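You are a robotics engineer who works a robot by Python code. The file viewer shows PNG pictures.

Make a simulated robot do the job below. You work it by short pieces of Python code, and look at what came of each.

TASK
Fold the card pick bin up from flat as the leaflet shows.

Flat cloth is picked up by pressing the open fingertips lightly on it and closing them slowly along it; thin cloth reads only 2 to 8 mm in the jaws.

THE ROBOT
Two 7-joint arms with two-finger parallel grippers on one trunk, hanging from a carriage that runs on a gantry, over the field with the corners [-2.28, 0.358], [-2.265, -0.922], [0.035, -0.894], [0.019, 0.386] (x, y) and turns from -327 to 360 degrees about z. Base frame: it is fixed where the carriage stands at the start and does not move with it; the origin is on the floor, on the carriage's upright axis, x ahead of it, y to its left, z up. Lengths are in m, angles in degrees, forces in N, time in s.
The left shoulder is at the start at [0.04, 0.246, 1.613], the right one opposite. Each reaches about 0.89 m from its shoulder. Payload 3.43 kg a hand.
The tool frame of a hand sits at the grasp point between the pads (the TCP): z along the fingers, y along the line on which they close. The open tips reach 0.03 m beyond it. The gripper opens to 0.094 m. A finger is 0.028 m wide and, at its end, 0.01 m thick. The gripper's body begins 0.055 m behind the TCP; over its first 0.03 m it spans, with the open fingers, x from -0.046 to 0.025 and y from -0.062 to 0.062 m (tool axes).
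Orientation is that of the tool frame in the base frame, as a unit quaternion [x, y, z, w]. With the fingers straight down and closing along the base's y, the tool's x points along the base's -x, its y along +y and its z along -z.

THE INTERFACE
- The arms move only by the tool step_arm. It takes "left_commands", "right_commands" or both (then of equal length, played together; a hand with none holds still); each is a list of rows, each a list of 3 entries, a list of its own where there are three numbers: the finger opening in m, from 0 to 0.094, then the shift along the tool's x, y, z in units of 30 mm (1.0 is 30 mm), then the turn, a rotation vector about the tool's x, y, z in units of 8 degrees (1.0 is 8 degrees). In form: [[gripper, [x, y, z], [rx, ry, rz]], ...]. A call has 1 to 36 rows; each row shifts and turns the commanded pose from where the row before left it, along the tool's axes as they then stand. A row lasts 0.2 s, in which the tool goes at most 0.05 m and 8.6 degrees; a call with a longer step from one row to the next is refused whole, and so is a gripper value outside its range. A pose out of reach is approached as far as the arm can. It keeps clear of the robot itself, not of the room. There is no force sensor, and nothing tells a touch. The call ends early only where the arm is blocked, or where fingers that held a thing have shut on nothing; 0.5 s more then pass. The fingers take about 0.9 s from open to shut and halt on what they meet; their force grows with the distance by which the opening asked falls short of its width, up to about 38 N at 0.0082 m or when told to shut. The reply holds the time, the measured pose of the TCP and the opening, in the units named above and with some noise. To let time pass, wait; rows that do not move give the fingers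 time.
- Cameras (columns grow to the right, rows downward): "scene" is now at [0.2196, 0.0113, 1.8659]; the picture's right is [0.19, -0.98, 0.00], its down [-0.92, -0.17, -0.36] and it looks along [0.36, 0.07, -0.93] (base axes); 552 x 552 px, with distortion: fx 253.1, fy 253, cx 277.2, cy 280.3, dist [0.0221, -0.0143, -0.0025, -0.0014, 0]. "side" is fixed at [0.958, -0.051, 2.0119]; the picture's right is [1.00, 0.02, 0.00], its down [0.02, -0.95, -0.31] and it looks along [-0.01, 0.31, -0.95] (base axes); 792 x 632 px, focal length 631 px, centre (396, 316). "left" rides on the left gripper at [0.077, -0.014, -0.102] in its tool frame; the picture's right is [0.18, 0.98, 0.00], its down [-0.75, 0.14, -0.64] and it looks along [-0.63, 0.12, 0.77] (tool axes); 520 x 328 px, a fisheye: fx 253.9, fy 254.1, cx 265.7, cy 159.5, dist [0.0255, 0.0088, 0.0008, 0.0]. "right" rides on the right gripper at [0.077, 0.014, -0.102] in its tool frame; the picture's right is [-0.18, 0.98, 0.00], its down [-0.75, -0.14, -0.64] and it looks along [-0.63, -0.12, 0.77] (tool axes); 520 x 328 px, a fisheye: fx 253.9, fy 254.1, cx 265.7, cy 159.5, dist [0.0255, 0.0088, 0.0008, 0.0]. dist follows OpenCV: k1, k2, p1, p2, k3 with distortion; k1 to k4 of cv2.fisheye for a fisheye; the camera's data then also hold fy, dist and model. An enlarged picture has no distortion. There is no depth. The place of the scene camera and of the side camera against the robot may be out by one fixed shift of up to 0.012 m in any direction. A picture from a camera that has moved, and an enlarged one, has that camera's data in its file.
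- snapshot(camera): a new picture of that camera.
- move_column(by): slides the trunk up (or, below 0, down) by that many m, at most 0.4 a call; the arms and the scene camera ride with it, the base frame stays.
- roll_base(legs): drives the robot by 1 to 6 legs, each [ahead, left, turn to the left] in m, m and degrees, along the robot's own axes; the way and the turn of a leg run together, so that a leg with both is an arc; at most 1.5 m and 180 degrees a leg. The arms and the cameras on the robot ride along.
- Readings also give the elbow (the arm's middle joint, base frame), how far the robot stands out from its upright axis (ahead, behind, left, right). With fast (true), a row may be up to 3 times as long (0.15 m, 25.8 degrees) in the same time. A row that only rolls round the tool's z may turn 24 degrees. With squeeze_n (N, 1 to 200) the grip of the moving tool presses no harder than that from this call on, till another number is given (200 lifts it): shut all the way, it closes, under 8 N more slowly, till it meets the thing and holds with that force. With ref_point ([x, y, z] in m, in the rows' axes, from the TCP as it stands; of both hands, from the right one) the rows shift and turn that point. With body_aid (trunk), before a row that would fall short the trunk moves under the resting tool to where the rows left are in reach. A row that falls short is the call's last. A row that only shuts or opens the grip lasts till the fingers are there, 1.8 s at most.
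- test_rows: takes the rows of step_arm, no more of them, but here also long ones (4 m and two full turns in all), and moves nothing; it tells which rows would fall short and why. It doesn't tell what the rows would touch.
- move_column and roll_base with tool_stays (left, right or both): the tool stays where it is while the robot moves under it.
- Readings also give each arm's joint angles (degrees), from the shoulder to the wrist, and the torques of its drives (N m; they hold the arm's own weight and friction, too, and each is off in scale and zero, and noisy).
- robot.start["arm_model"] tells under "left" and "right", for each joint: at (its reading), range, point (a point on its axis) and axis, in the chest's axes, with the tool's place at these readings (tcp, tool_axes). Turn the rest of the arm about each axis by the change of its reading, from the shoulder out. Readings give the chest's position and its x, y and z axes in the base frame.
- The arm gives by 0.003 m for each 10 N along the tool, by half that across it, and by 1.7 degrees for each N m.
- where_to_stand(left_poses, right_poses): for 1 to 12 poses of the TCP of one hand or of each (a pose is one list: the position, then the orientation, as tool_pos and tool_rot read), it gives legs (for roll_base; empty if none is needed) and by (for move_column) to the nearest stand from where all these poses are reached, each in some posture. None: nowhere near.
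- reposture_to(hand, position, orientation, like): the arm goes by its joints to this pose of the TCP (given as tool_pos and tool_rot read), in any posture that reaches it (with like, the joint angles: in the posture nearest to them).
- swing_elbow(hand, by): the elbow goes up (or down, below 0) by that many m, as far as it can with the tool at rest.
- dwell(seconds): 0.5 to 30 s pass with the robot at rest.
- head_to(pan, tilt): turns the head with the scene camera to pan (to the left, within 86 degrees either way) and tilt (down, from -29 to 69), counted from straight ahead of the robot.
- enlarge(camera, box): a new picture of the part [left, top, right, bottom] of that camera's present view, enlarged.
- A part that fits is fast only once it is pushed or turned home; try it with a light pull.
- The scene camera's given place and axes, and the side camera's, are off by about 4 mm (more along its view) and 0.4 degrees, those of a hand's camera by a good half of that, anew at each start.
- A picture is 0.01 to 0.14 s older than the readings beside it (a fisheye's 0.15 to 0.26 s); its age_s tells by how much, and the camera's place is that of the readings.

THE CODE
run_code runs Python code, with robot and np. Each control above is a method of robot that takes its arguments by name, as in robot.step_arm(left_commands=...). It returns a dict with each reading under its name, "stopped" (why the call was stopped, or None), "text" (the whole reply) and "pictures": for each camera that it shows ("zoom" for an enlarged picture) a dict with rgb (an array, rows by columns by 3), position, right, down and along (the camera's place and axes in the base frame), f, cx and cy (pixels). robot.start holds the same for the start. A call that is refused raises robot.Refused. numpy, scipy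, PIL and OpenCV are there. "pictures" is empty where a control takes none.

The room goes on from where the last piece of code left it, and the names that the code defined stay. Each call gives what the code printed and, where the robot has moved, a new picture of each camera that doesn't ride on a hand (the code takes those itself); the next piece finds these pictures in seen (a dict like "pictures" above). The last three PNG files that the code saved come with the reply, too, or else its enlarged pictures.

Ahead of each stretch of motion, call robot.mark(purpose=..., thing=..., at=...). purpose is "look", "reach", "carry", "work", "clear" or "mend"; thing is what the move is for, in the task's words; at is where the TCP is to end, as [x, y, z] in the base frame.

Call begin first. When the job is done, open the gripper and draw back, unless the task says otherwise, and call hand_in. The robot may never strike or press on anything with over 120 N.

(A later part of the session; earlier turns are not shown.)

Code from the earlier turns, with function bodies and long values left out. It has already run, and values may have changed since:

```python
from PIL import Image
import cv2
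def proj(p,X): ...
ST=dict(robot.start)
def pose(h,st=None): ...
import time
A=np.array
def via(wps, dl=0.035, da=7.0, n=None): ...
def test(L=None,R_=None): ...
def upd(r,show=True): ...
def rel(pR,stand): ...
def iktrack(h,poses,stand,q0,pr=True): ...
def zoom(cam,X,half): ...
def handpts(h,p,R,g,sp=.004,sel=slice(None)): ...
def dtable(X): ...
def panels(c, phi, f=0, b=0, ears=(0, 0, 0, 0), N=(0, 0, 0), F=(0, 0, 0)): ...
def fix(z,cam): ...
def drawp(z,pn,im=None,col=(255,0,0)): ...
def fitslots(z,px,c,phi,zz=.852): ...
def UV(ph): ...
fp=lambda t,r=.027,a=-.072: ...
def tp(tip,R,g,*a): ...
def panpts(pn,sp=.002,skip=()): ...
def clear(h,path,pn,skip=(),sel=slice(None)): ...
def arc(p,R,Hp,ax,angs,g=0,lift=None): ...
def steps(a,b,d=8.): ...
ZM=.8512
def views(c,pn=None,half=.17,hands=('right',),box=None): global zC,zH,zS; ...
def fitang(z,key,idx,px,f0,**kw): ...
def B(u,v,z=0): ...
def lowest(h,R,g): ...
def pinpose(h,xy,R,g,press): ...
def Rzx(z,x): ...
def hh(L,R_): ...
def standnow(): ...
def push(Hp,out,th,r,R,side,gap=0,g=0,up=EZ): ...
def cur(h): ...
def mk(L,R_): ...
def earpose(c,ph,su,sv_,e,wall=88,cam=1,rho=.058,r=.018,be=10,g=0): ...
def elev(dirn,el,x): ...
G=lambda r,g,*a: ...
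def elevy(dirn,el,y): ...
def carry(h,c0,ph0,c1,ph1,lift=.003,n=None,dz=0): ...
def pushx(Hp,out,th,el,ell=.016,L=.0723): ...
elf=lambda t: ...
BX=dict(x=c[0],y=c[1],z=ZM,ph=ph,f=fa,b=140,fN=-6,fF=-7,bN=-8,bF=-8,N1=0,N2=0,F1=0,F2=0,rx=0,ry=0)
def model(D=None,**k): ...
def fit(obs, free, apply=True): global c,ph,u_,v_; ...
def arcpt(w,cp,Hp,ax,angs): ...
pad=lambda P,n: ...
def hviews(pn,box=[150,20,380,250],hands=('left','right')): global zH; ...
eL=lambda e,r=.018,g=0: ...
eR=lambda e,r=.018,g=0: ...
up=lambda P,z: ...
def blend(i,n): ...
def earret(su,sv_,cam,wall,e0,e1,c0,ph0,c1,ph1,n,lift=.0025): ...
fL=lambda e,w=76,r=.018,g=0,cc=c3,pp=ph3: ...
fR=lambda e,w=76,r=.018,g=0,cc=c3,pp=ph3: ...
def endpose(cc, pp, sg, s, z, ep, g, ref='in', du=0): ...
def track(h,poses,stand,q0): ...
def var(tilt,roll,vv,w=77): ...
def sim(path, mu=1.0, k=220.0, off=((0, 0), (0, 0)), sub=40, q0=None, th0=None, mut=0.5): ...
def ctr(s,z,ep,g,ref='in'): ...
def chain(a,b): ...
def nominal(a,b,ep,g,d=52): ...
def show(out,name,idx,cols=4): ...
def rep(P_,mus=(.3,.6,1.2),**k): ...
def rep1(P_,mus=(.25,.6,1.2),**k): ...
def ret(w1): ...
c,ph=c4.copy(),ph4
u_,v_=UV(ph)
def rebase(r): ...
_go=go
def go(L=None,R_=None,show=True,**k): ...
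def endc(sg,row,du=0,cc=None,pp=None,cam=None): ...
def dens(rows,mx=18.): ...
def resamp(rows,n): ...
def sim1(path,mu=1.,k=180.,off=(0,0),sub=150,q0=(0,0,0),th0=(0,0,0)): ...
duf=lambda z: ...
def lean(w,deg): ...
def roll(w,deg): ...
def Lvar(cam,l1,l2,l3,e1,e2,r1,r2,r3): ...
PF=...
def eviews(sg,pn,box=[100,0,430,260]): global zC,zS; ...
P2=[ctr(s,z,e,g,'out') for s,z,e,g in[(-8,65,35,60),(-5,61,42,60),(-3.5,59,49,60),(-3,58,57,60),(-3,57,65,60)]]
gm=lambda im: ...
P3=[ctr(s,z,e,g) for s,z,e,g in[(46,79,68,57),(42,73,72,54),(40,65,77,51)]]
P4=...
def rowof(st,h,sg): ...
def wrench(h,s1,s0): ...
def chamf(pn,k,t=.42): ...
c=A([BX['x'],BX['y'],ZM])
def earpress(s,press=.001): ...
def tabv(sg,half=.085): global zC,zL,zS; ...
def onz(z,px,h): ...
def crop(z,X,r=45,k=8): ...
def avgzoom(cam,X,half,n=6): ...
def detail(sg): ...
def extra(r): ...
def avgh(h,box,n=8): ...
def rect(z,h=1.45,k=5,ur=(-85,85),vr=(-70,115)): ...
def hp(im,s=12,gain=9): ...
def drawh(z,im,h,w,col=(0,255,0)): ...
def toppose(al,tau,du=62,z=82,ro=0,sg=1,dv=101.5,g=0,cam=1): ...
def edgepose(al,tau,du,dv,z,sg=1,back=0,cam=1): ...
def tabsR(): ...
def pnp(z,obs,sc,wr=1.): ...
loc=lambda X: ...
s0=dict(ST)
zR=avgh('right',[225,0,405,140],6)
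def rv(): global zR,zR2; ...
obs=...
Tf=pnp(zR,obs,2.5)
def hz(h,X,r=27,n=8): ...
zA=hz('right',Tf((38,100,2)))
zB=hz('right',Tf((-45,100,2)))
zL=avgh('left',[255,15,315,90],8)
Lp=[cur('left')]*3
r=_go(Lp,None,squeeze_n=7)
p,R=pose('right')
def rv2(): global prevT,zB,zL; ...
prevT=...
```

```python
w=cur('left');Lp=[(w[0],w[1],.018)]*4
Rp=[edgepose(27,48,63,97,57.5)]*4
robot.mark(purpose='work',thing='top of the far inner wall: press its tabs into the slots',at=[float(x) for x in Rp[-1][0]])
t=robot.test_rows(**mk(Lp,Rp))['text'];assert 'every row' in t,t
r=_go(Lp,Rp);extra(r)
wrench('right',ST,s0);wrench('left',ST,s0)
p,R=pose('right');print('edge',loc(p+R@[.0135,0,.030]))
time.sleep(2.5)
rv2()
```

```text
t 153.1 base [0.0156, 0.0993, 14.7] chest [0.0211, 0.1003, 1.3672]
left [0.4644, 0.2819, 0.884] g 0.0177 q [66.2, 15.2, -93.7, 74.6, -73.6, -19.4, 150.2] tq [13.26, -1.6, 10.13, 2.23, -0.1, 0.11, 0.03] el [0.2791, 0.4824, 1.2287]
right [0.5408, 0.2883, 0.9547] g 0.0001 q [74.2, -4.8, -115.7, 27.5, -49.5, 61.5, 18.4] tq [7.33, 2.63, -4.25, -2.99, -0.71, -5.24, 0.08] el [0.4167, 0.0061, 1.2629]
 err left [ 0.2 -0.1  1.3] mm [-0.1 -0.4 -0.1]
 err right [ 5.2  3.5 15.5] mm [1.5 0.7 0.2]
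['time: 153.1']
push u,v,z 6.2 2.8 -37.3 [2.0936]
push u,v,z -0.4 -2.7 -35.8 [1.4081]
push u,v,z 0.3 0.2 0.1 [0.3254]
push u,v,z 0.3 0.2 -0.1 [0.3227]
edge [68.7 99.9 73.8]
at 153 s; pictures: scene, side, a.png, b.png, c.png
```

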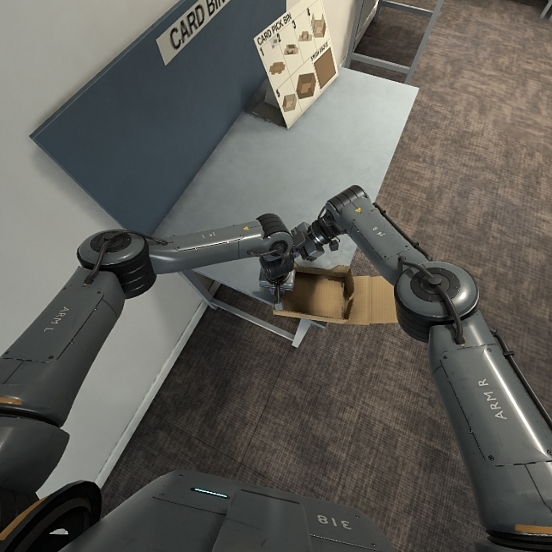

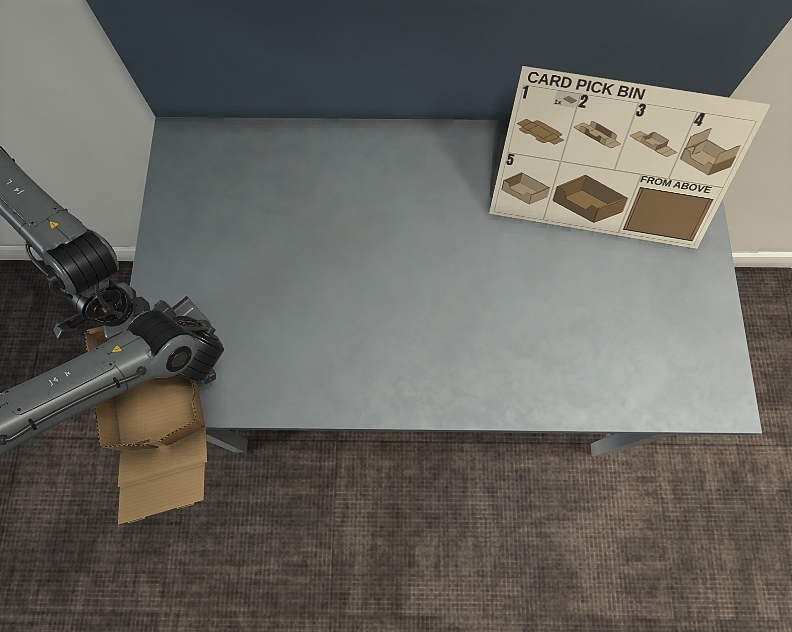

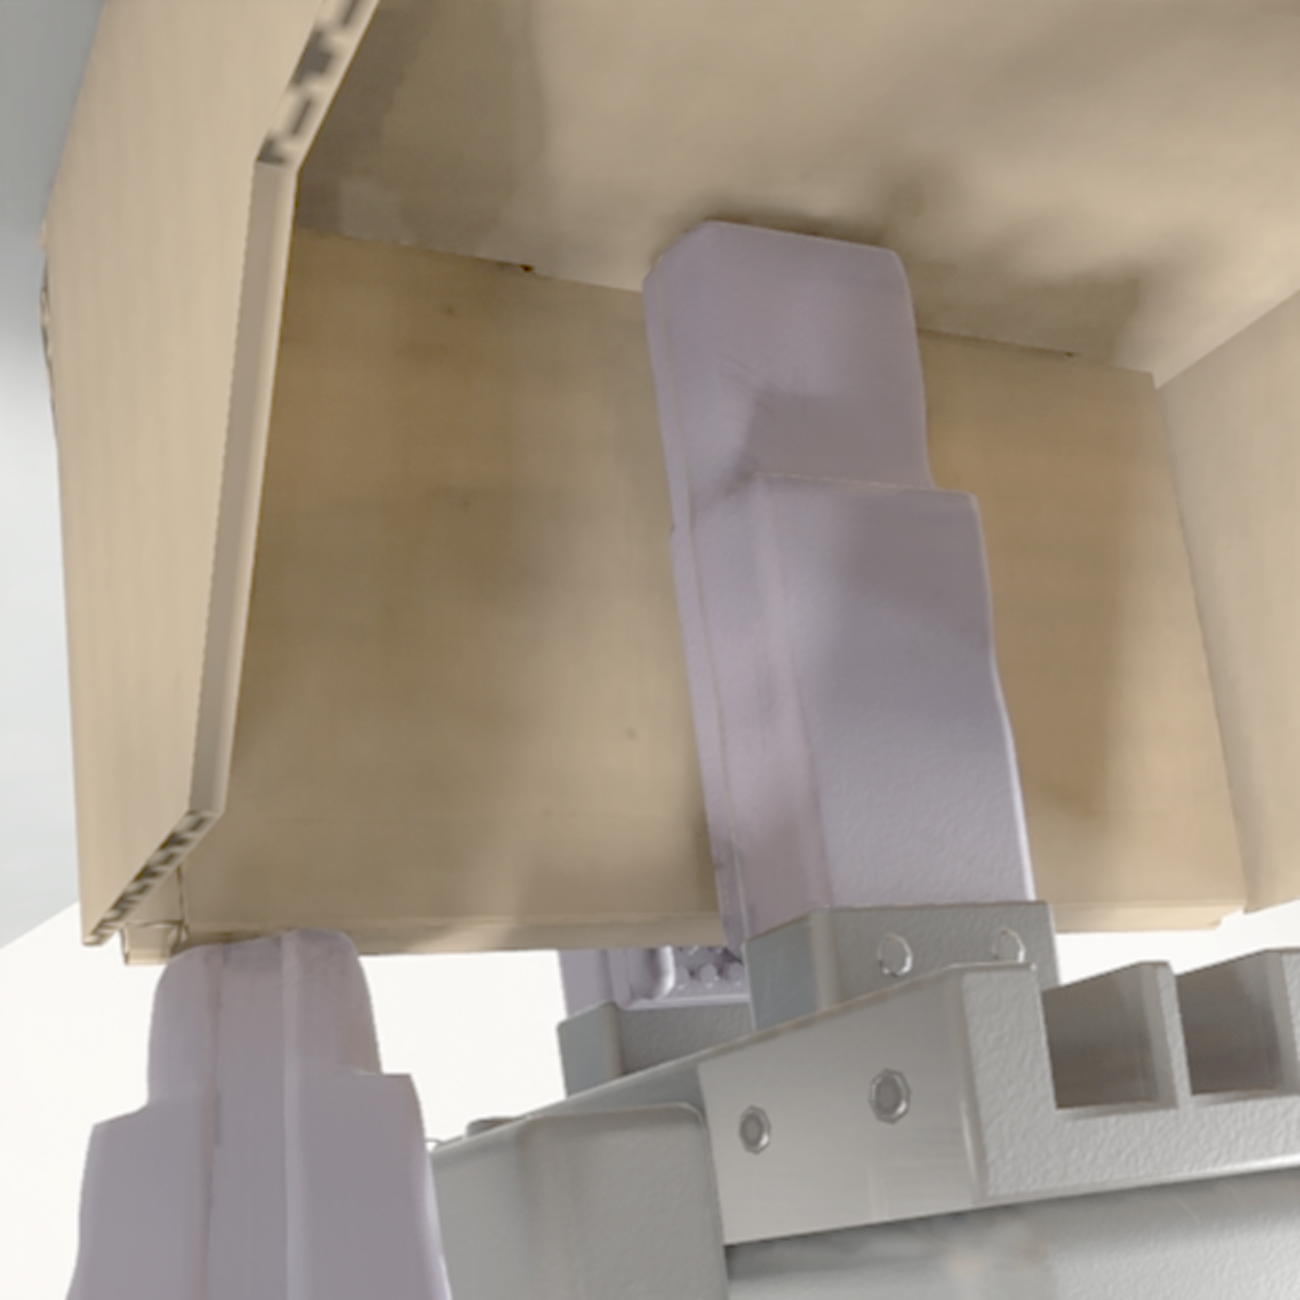

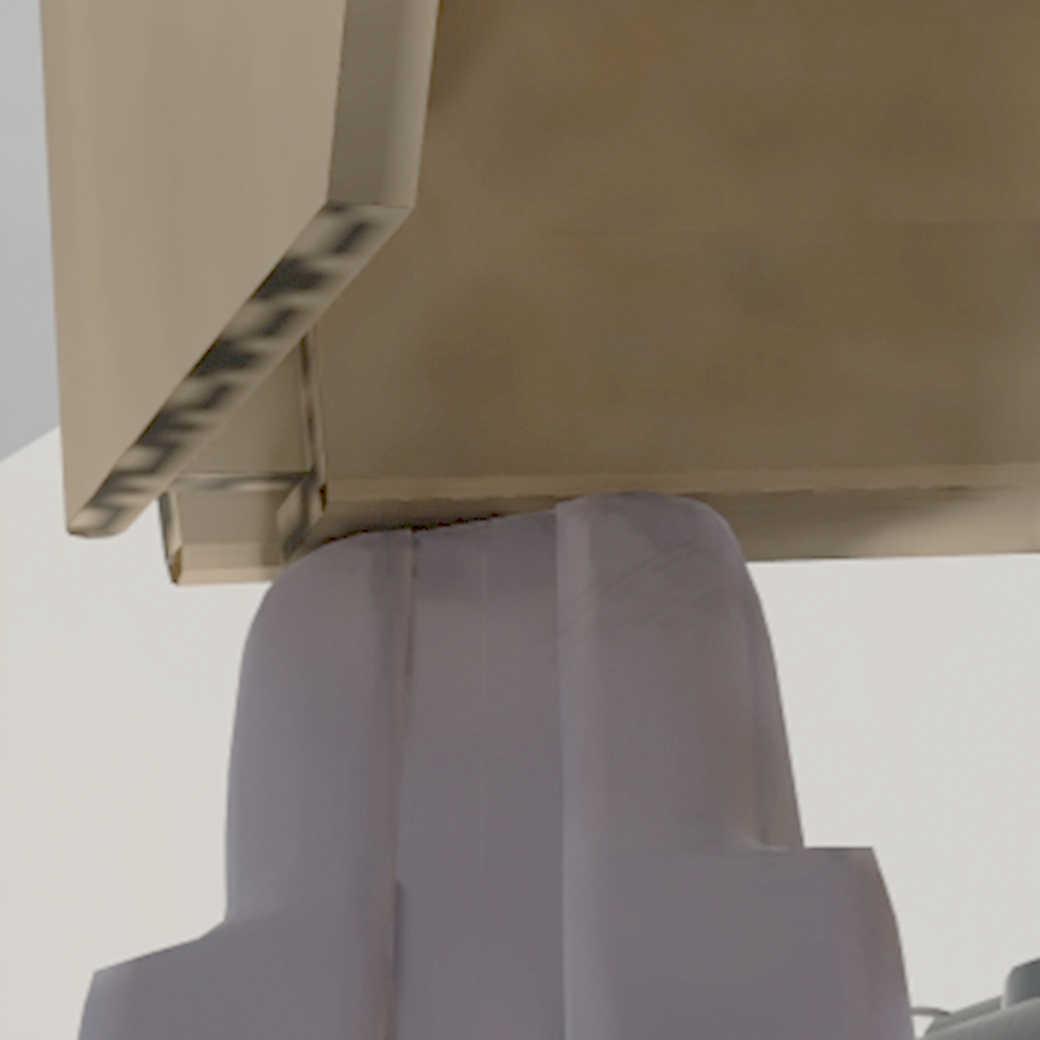

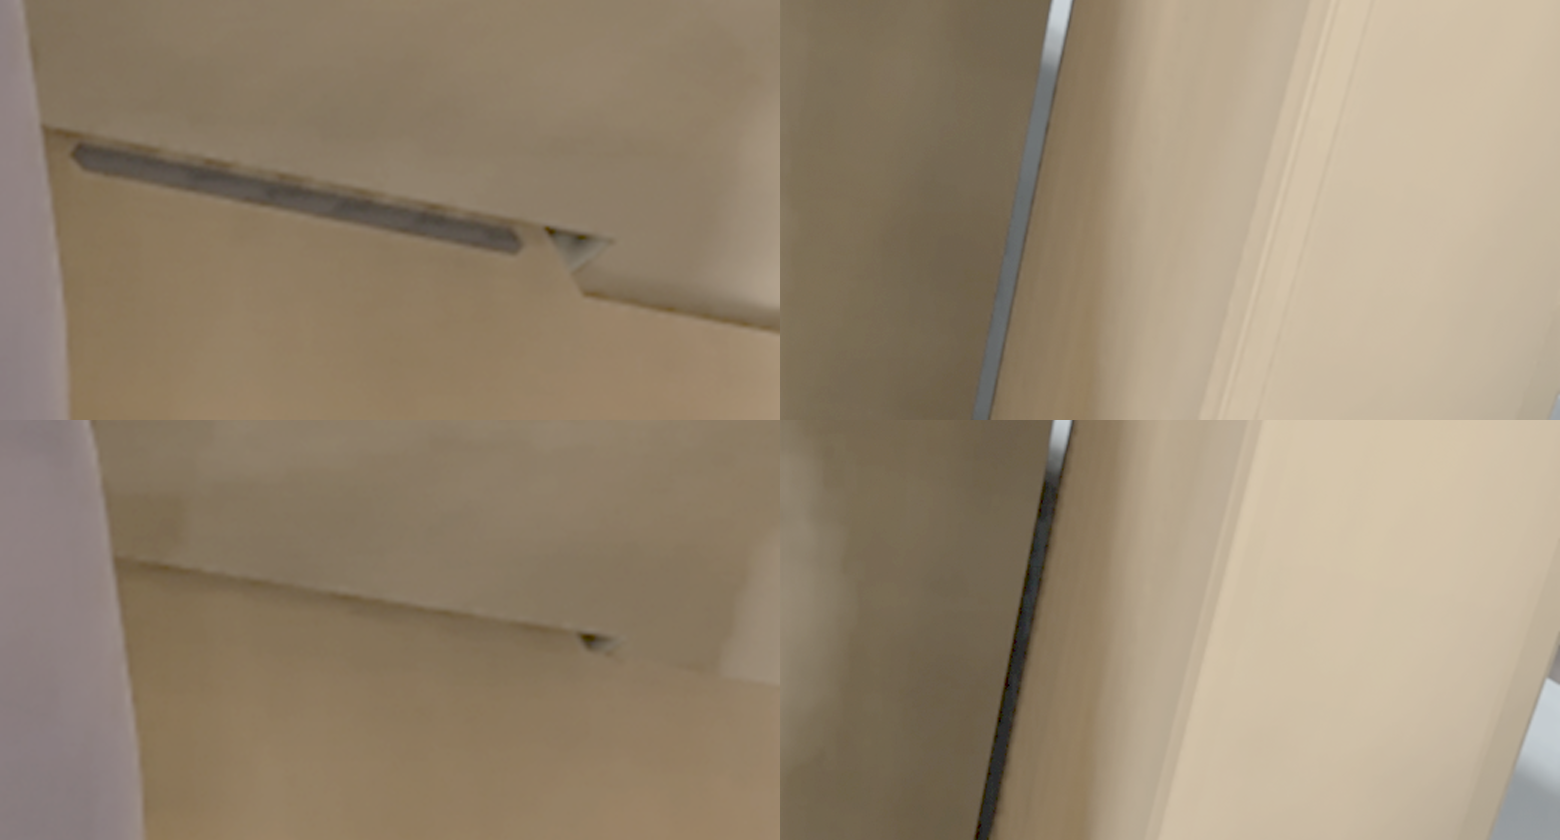

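```python
Rp=[edgepose(27,48,67,99,73),edgepose(27,48,69,98,86,back=4)]
robot.mark(purpose='clear',thing='top of the far inner wall',at=[float(x) for x in Rp[-1][0]])
r=go(None,Rp);extra(r)
wrench('left',ST,s0)
time.sleep(2.5)
rv2()
```

```text
t 154.0 base [0.0157, 0.0993, 14.7] chest [0.0212, 0.0988, 1.3672]
left [0.4634, 0.2812, 0.8843] g 0.0177 q [66.3, 15.2, -93.6, 74.7, -73.7, -19.3, 150.2] tq [12.73, -2.93, 9.87, 1.61, -0.05, 0.19, 0.01] el [0.2778, 0.4835, 1.2326]
right [0.5431, 0.2867, 0.9721] g 0.0001 q [76.6, -3.3, -113.4, 30.8, -53.1, 58.5, 17.9] tq [24.65, -1.51, 5.02, -2.91, 0.47, 0.86, 0.14] el [0.4234, 0.0046, 1.2758]
 err left [-0.8 -0.8  1.6] mm [-0.2 -0.3  0. ]
 err right [-0.   1.2  1.7] mm [ 0.  -0.   0.1]
['time: 154.0']
push u,v,z 0.3 -0.5 -1.5 [0.0202]
push u,v,z 0.3 -0.3 -1.5 [0.0238]
at 154 s; pictures: scene, side, a.png, b.png, c.png
```

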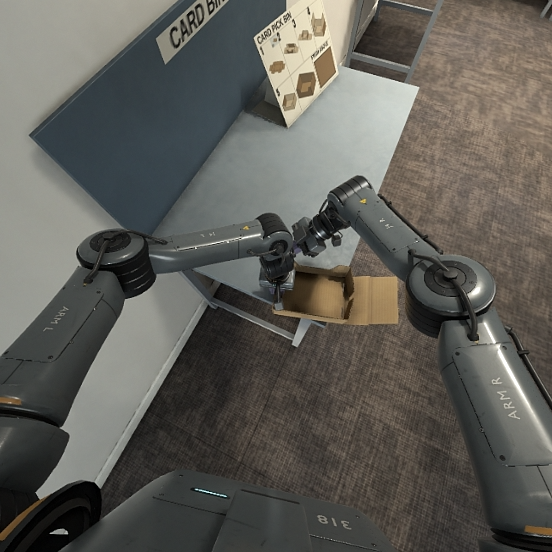

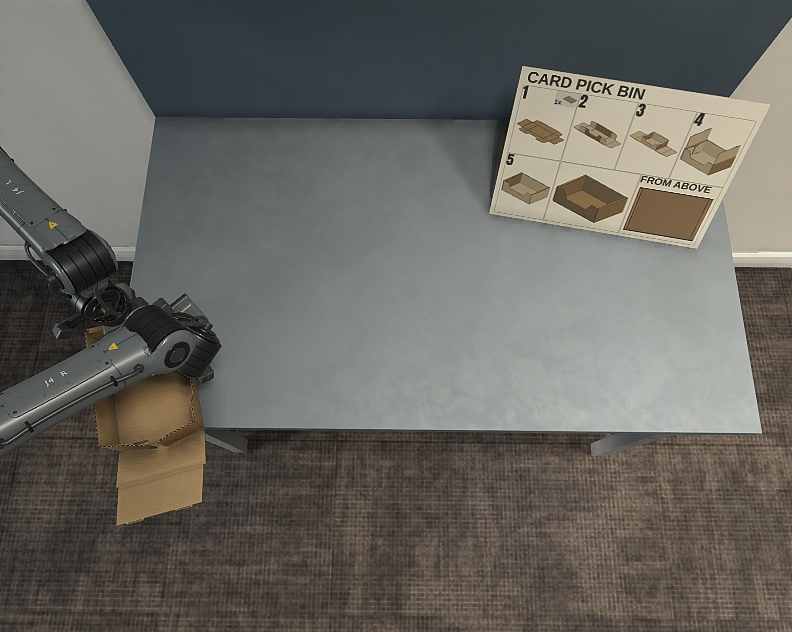

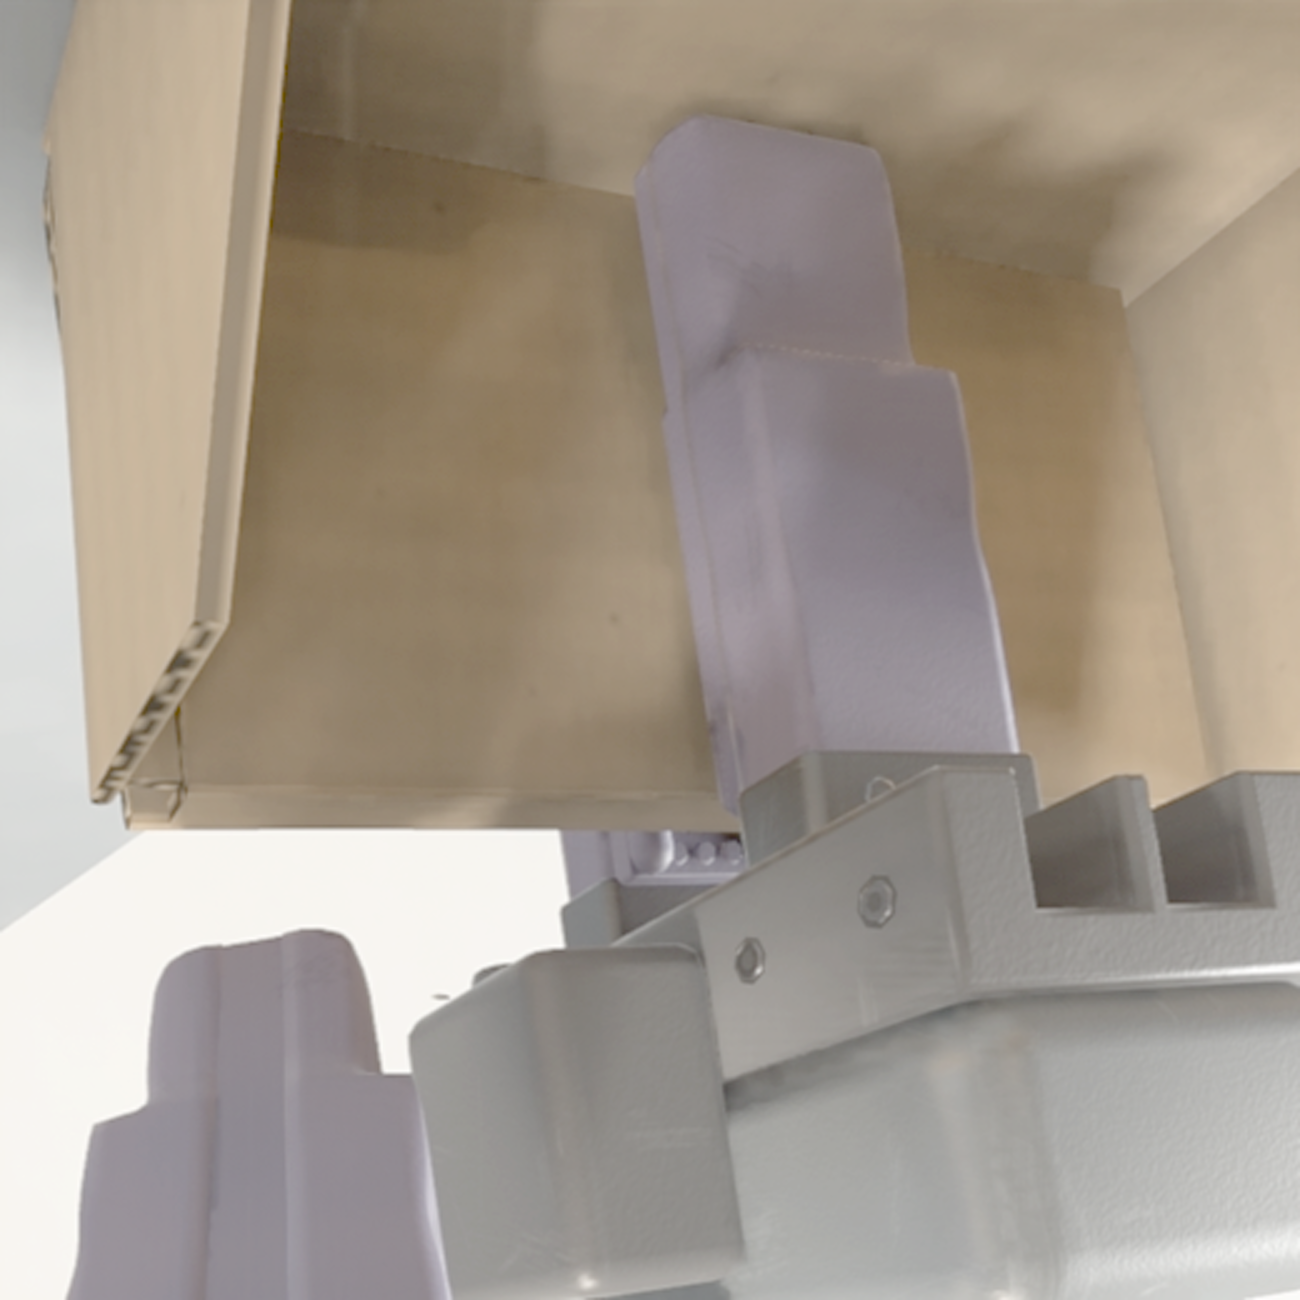

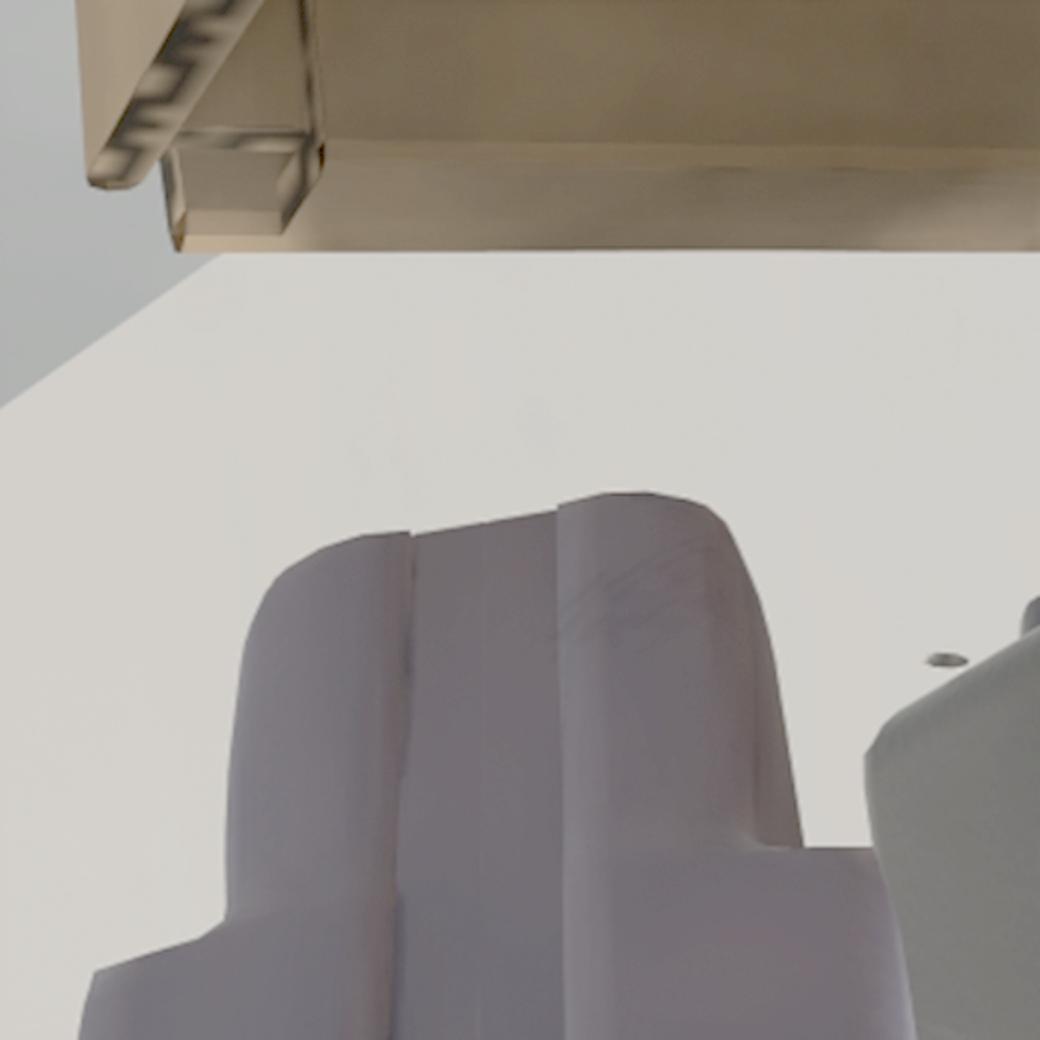

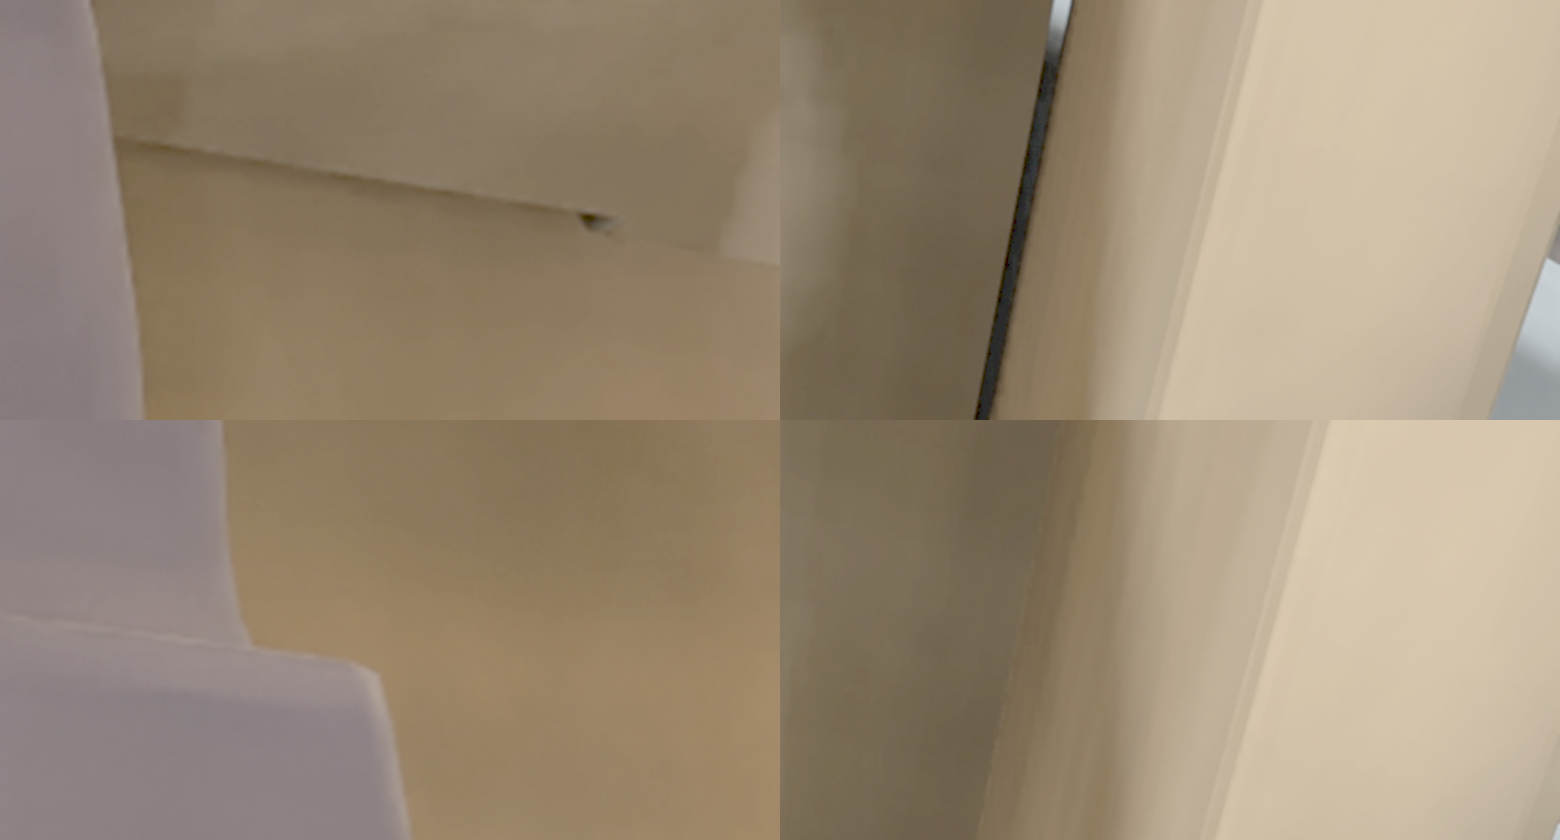

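```python
zL=avgh('left',[215,0,365,150],6);Image.fromarray(cv2.resize(gm(gm(zL['rgb'])),None,fx=2,fy=2,interpolation=cv2.INTER_CUBIC)).save('c.png')
BX.update(f=88,b=88,fN=70,bN=72,fF=90,bF=90,N1=38)
zS=avgzoom('side',B(0,-.05,.03),.19,3);zC=avgzoom('scene',B(0,-.05,.04),.2,3);pn=model()
Image.fromarray(cv2.resize(drawp(zS,pn),None,fx=2,fy=2,interpolation=cv2.INTER_CUBIC)).save('a.png');Image.fromarray(cv2.resize(drawp(zC,pn),None,fx=2,fy=2,interpolation=cv2.INTER_CUBIC)).save('b.png')
```

```text
at 154 s; pictures: c.png, a.png, b.png
```

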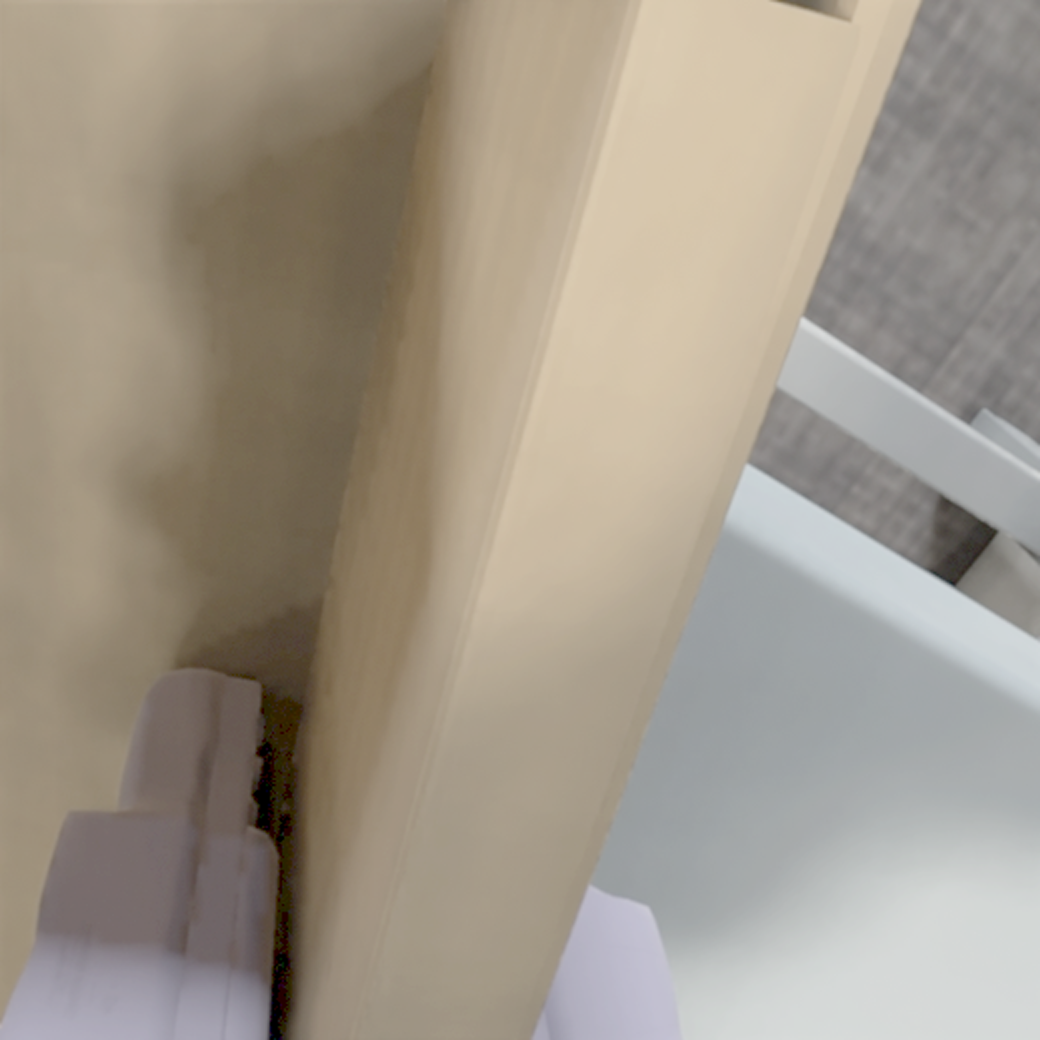

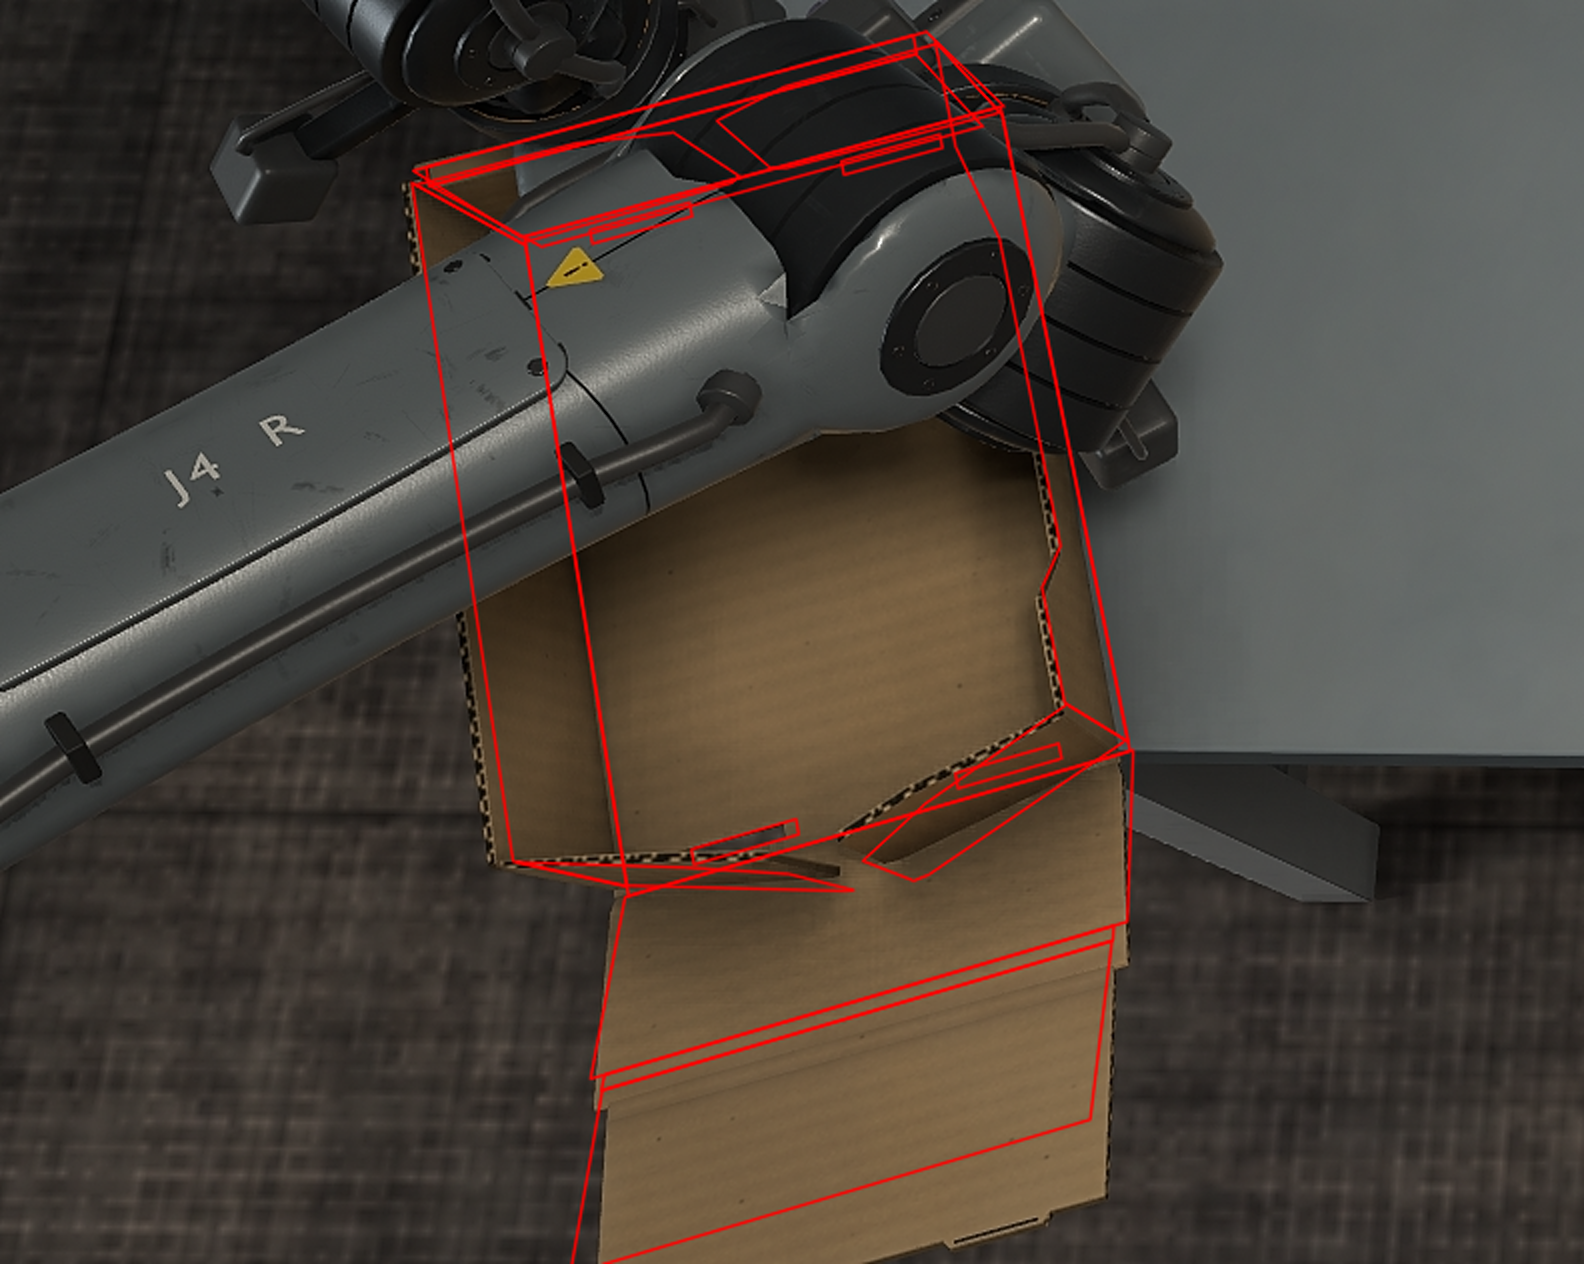

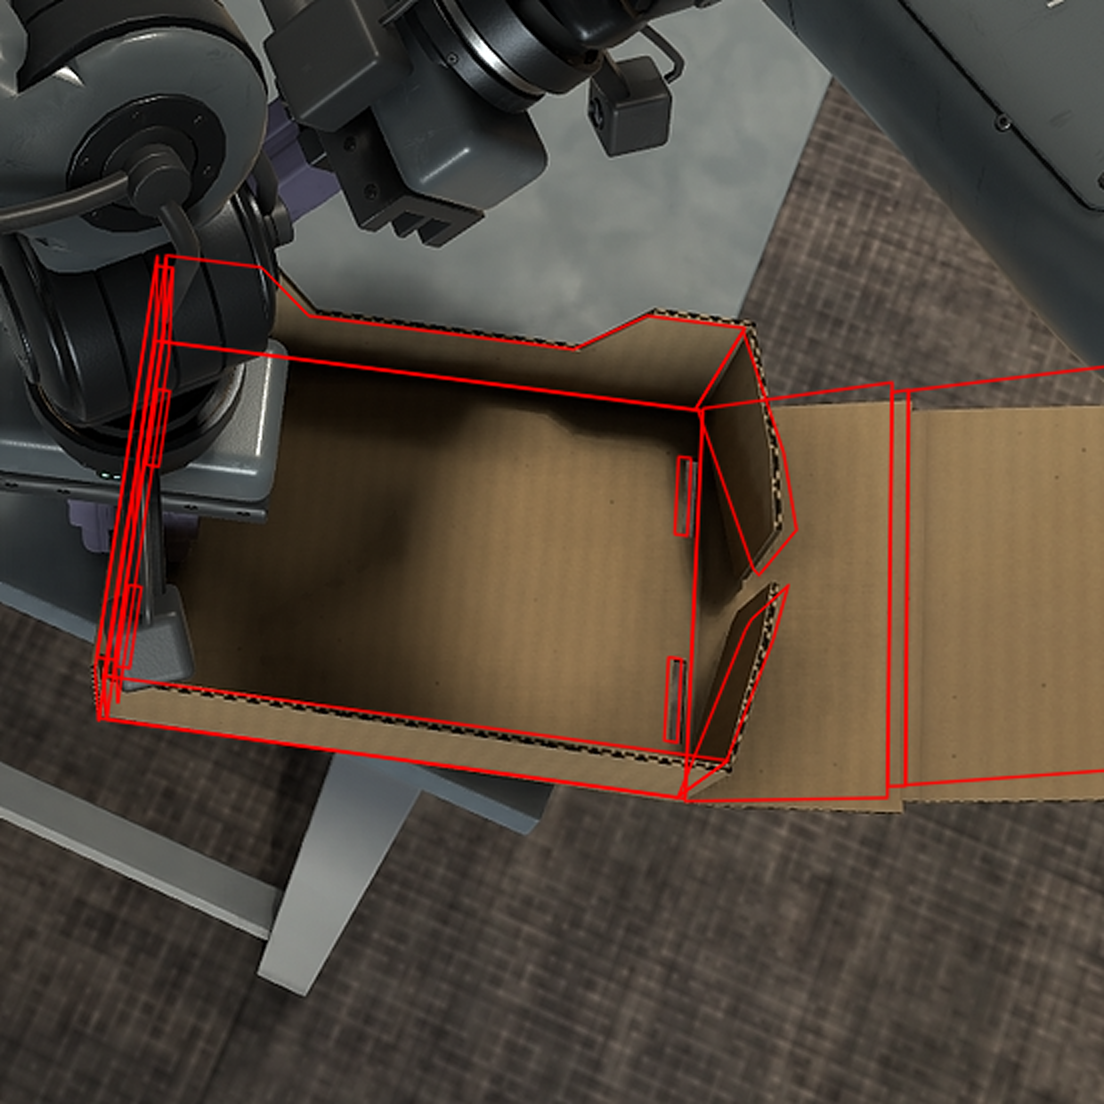

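```python
S_=lambda k,i,q:(zS,k,i,A(q)/2);C_=lambda k,i,q:(zC,k,i,A(q)/2)
fit([S_('No',1,(1118,762)),S_('No',0,(612,905)),S_('No',2,(1128,964)),S_('No',3,(596,1108)),S_('Ni',2,(1107,1195)),S_('b',1,(493,862)),S_('b',2,(407,185)),S_('f',1,(1057,712)),S_('bN',3,(838,872)),S_('fN',3,(840,838)),
     C_('No',2,(905,402)),C_('No',3,(902,811)),C_('f',1,(752,322)),C_('b',1,(729,769)),C_('b',2,(100,678)),C_('bN',2,(775,585)),C_('fN',2,(781,527))],['x','y','ph','f','b','fN','bN','N1','N2'])
print(rowof(ST,'left',1))
# candidate box poses: reach of all later poses
def allposes(cc,pp):
    global c,ph,u_,v_
    sv=(c,ph);c,ph=cc,pp;u_,v_=UV(ph)
    Rs=[endc(-1,r) for r in PF[3:]+P2+P3+P4+[(3.2,3,90,13)]];Ls=[endc(1,(3.6,3,90,0))]
    out={}
    for al,du in((27,68),(-27,-68),(-20,-50)): out[(al,du)]=[up(Ls,.085)[0],edgepose(al,48,du,102,80,sg=-1)]
    c,ph=sv;u_,v_=UV(ph);return Rs,Ls,out
for cx,cy,pp in[(.53,.25,17),(.55,.27,10),(.53,.24,5),(.54,.27,17)]:
    Rs,Ls,out=allposes(A([cx,cy,ZM]),pp);print('== box',cx,cy,pp)
    o=iktrack('right',[up([Rs[0]],.12)[0]]+Rs,standnow(),ST['right_joint angles'],pr=False)
    for i in(1,4,7,11,15,len(o)-1): print('  R',o[i][0].round(0),o[i][1][3].round(2))
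    for k,P_ in out.items(): print(' L',k);iktrack('left',Ls+P_,standnow(),ST['left_joint angles'])
```

```text
{'x': 0.4935, 'y': 0.1792, 'ph': 17.6951, 'f': 92.2224, 'b': 92.4714, 'fN': 77.6238, 'bN': 76.3423, 'N1': 29.5033, 'N2': -0.7406} res mm [  2.   -0.8   1.2   0.8   1.   -2.9   0.5   1.5   2.7  -1.8   9.9   1.6   4.3   1.   -6.5   2.  -11.6  -2.9  -2.9   3.5   0.3  -0.4   0.4   1.1
  -0.9  10.2   2.2  -5.7   3.9  -3.1  -3.   17.5  -4.6 -18.2]
(array([ 1.7842,  3.1005, 89.7381, 17.7   ]), np.float64(2.4229843099142445))
== box 0.53 0.25 17
  R [  72.   44. -105.   67.  -40.   39.  -62.] [ 0.42 -0.27  1.28]
  R [ 68.  43. -96.  75. -36.  37. -53.] [ 0.42 -0.27  1.26]
  R [ 67.  39. -95.  75. -34.  34. -52.] [ 0.42 -0.25  1.25]
  R [  79.   28. -105.   79.  -50.   11.  -40.] [ 0.45 -0.18  1.3 ]
  R [  84.   15. -113.   73.  -59.    5.  -32.] [ 0.46 -0.11  1.32]
  R [  79.   10. -115.   64.  -61.    2.  -35.] [ 0.45 -0.07  1.29]
 L (27, 68)
   [  75.   17. -106.   68.  -66.   -6.  144.] 0.0 elbow [0.29 0.5  1.27]
   [  87.   20. -111.   80.  -68.    1.  153.] 0.0 elbow [0.29 0.52 1.34]
   [  73.  -10. -137.   17.    0.   72.   68.] 0.0083 elbow [0.32 0.35 1.25]
 L (-27, -68)
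   [  75.   17. -106.   68.  -66.   -6.  144.] 0.0 elbow [0.29 0.5  1.27]
   [  87.   20. -111.   80.  -68.    1.  153.] 0.0 elbow [0.29 0.52 1.34]
   [ 60.  28. -95. 101. -20. -27.  73.] 0.0 elbow [0.23 0.54 1.21]
 L (-20, -50)
   [  75.   17. -106.   68.  -66.   -6.  144.] 0.0 elbow [0.29 0.5  1.27]
   [  87.   20. -111.   80.  -68.    1.  153.] 0.0 elbow [0.29 0.52 1.34]
   [ 62.  27. -95.  96. -23. -16.  69.] 0.0 elbow [0.23 0.54 1.22]
== box 0.55 0.27 10
  R [  69.   48. -100.   75.  -37.   30.  -54.] [ 0.4  -0.3   1.27]
  R [ 64.  44. -92.  80. -32.  29. -47.] [ 0.41 -0.28  1.25]
  R [ 63.  40. -91.  78. -32.  27. -46.] [ 0.41 -0.25  1.24]
  R [  78.   26. -103.   77.  -49.    7.  -34.] [ 0.45 -0.17  1.29]
  R [  83.   12. -113.   69.  -59.    5.  -26.] [ 0.46 -0.09  1.32]
  R [  78.    6. -116.   58.  -61.    4.  -29.] [ 0.44 -0.05  1.29]
 L (27, 68)
   [  76.   13. -110.   57.  -64.    1.  132.] 0.0 elbow [0.3  0.48 1.28]
   [  89.   17. -114.   71.  -66.    7.  141.] 0.0 elbow [0.3  0.5  1.35]
   [  70.  -13. -139.    6.   -0.   82.   63.] 0.0363 elbow [0.31 0.33 1.23]
 L (-27, -68)
   [  76.   13. -110.   57.  -64.    1.  132.] 0.0 elbow [0.3  0.48 1.28]
   [  89.   17. -114.   71.  -66.    7.  141.] 0.0 elbow [0.3  0.5  1.35]
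   [ 61.  31. -95.  99. -23. -16.  68.] 0.0 elbow [0.22 0.56 1.22]
 L (-20, -50)
   [  76.   13. -110.   57.  -64.    1.  132.] 0.0 elbow [0.3  0.48 1.28]
   [  89.   17. -114.   71.  -66.    7.  141.] 0.0 elbow [0.3  0.5  1.35]
   [ 64.  29. -95.  92. -26.  -6.  64.] 0.0 elbow [0.23 0.55 1.23]
== box 0.53 0.24 5
  R [ 63.  59. -96.  88. -33.  23. -51.] [ 0.36 -0.35  1.27]
  R [ 58.  53. -87.  92. -29.  22. -45.] [ 0.37 -0.32  1.25]
  R [ 57.  48. -86.  90. -29.  19. -44.] [ 0.38 -0.3   1.23]
  R [ 74.  34. -99.  89. -50.  -1. -29.] [ 0.44 -0.22  1.28]
  R [  83.   20. -111.   81.  -59.   -1.  -18.] [ 0.46 -0.13  1.32]
  R [  80.   14. -116.   72.  -60.   -2.  -20.] [ 0.45 -0.1   1.29]
 L (27, 68)
   [  76.   13. -110.   62.  -64.   -1.  131.] 0.0 elbow [0.3  0.47 1.28]
   [  89.   16. -114.   74.  -66.    6.  140.] 0.0 elbow [0.3  0.49 1.35]
   [  76.  -11. -139.   22.    0.   75.   62.] 0.0232 elbow [0.32 0.34 1.26]
 L (-27, -68)
   [  76.   13. -110.   62.  -64.   -1.  131.] 0.0 elbow [0.3  0.47 1.28]
   [  89.   16. -114.   74.  -66.    6.  140.] 0.0 elbow [0.3  0.49 1.35]
   [ 61.  30. -95. 102. -24. -16.  66.] 0.0 elbow [0.22 0.55 1.21]
 L (-20, -50)
   [  76.   13. -110.   62.  -64.   -1.  131.] 0.0 elbow [0.3  0.47 1.28]
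   [  89.   16. -114.   74.  -66.    6.  140.] 0.0 elbow [0.3  0.49 1.35]
   [ 64.  28. -96.  95. -27.  -6.  62.] 0.0 elbow [0.24 0.54 1.22]
== box 0.54 0.27 17
  R [  73.   41. -106.   63.  -40.   40.  -60.] [ 0.43 -0.26  1.28]
  R [ 69.  39. -97.  71. -36.  38. -53.] [ 0.42 -0.25  1.26]
  R [ 67.  35. -96.  71. -34.  35. -51.] [ 0.43 -0.23  1.25]
  R [  79.   24. -105.   74.  -50.   12.  -40.] [ 0.45 -0.15  1.3 ]
  R [  84.   11. -114.   67.  -59.    7.  -33.] [ 0.46 -0.08  1.32]
  R [  78.    5. -116.   57.  -61.    4.  -37.] [ 0.44 -0.05  1.29]
 L (27, 68)
   [  75.   18. -107.   65.  -65.   -4.  141.] 0.0 elbow [0.29 0.5  1.27]
   [  88.   21. -112.   77.  -68.    3.  150.] 0.0 elbow [0.29 0.52 1.34]
   [  68.  -13. -137.    3.   -0.   80.   67.] 0.0199 elbow [0.31 0.33 1.22]
 L (-27, -68)
   [  75.   18. -107.   65.  -65.   -4.  141.] 0.0 elbow [0.29 0.5  1.27]
   [  88.   21. -112.   77.  -68.    3.  150.] 0.0 elbow [0.29 0.52 1.34]
   [ 60.  30. -95. 100. -21. -24.  72.] 0.0 elbow [0.22 0.55 1.21]
 L (-20, -50)
   [  75.   18. -107.   65.  -65.   -4.  141.] 0.0 elbow [0.29 0.5  1.27]
   [  88.   21. -112.   77.  -68.    3.  150.] 0.0 elbow [0.29 0.52 1.34]
   [ 63.  28. -95.  94. -24. -13.  68.] 0.0 elbow [0.23 0.55 1.22]
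at 154 s; pictures: none, as the robot has not moved
```

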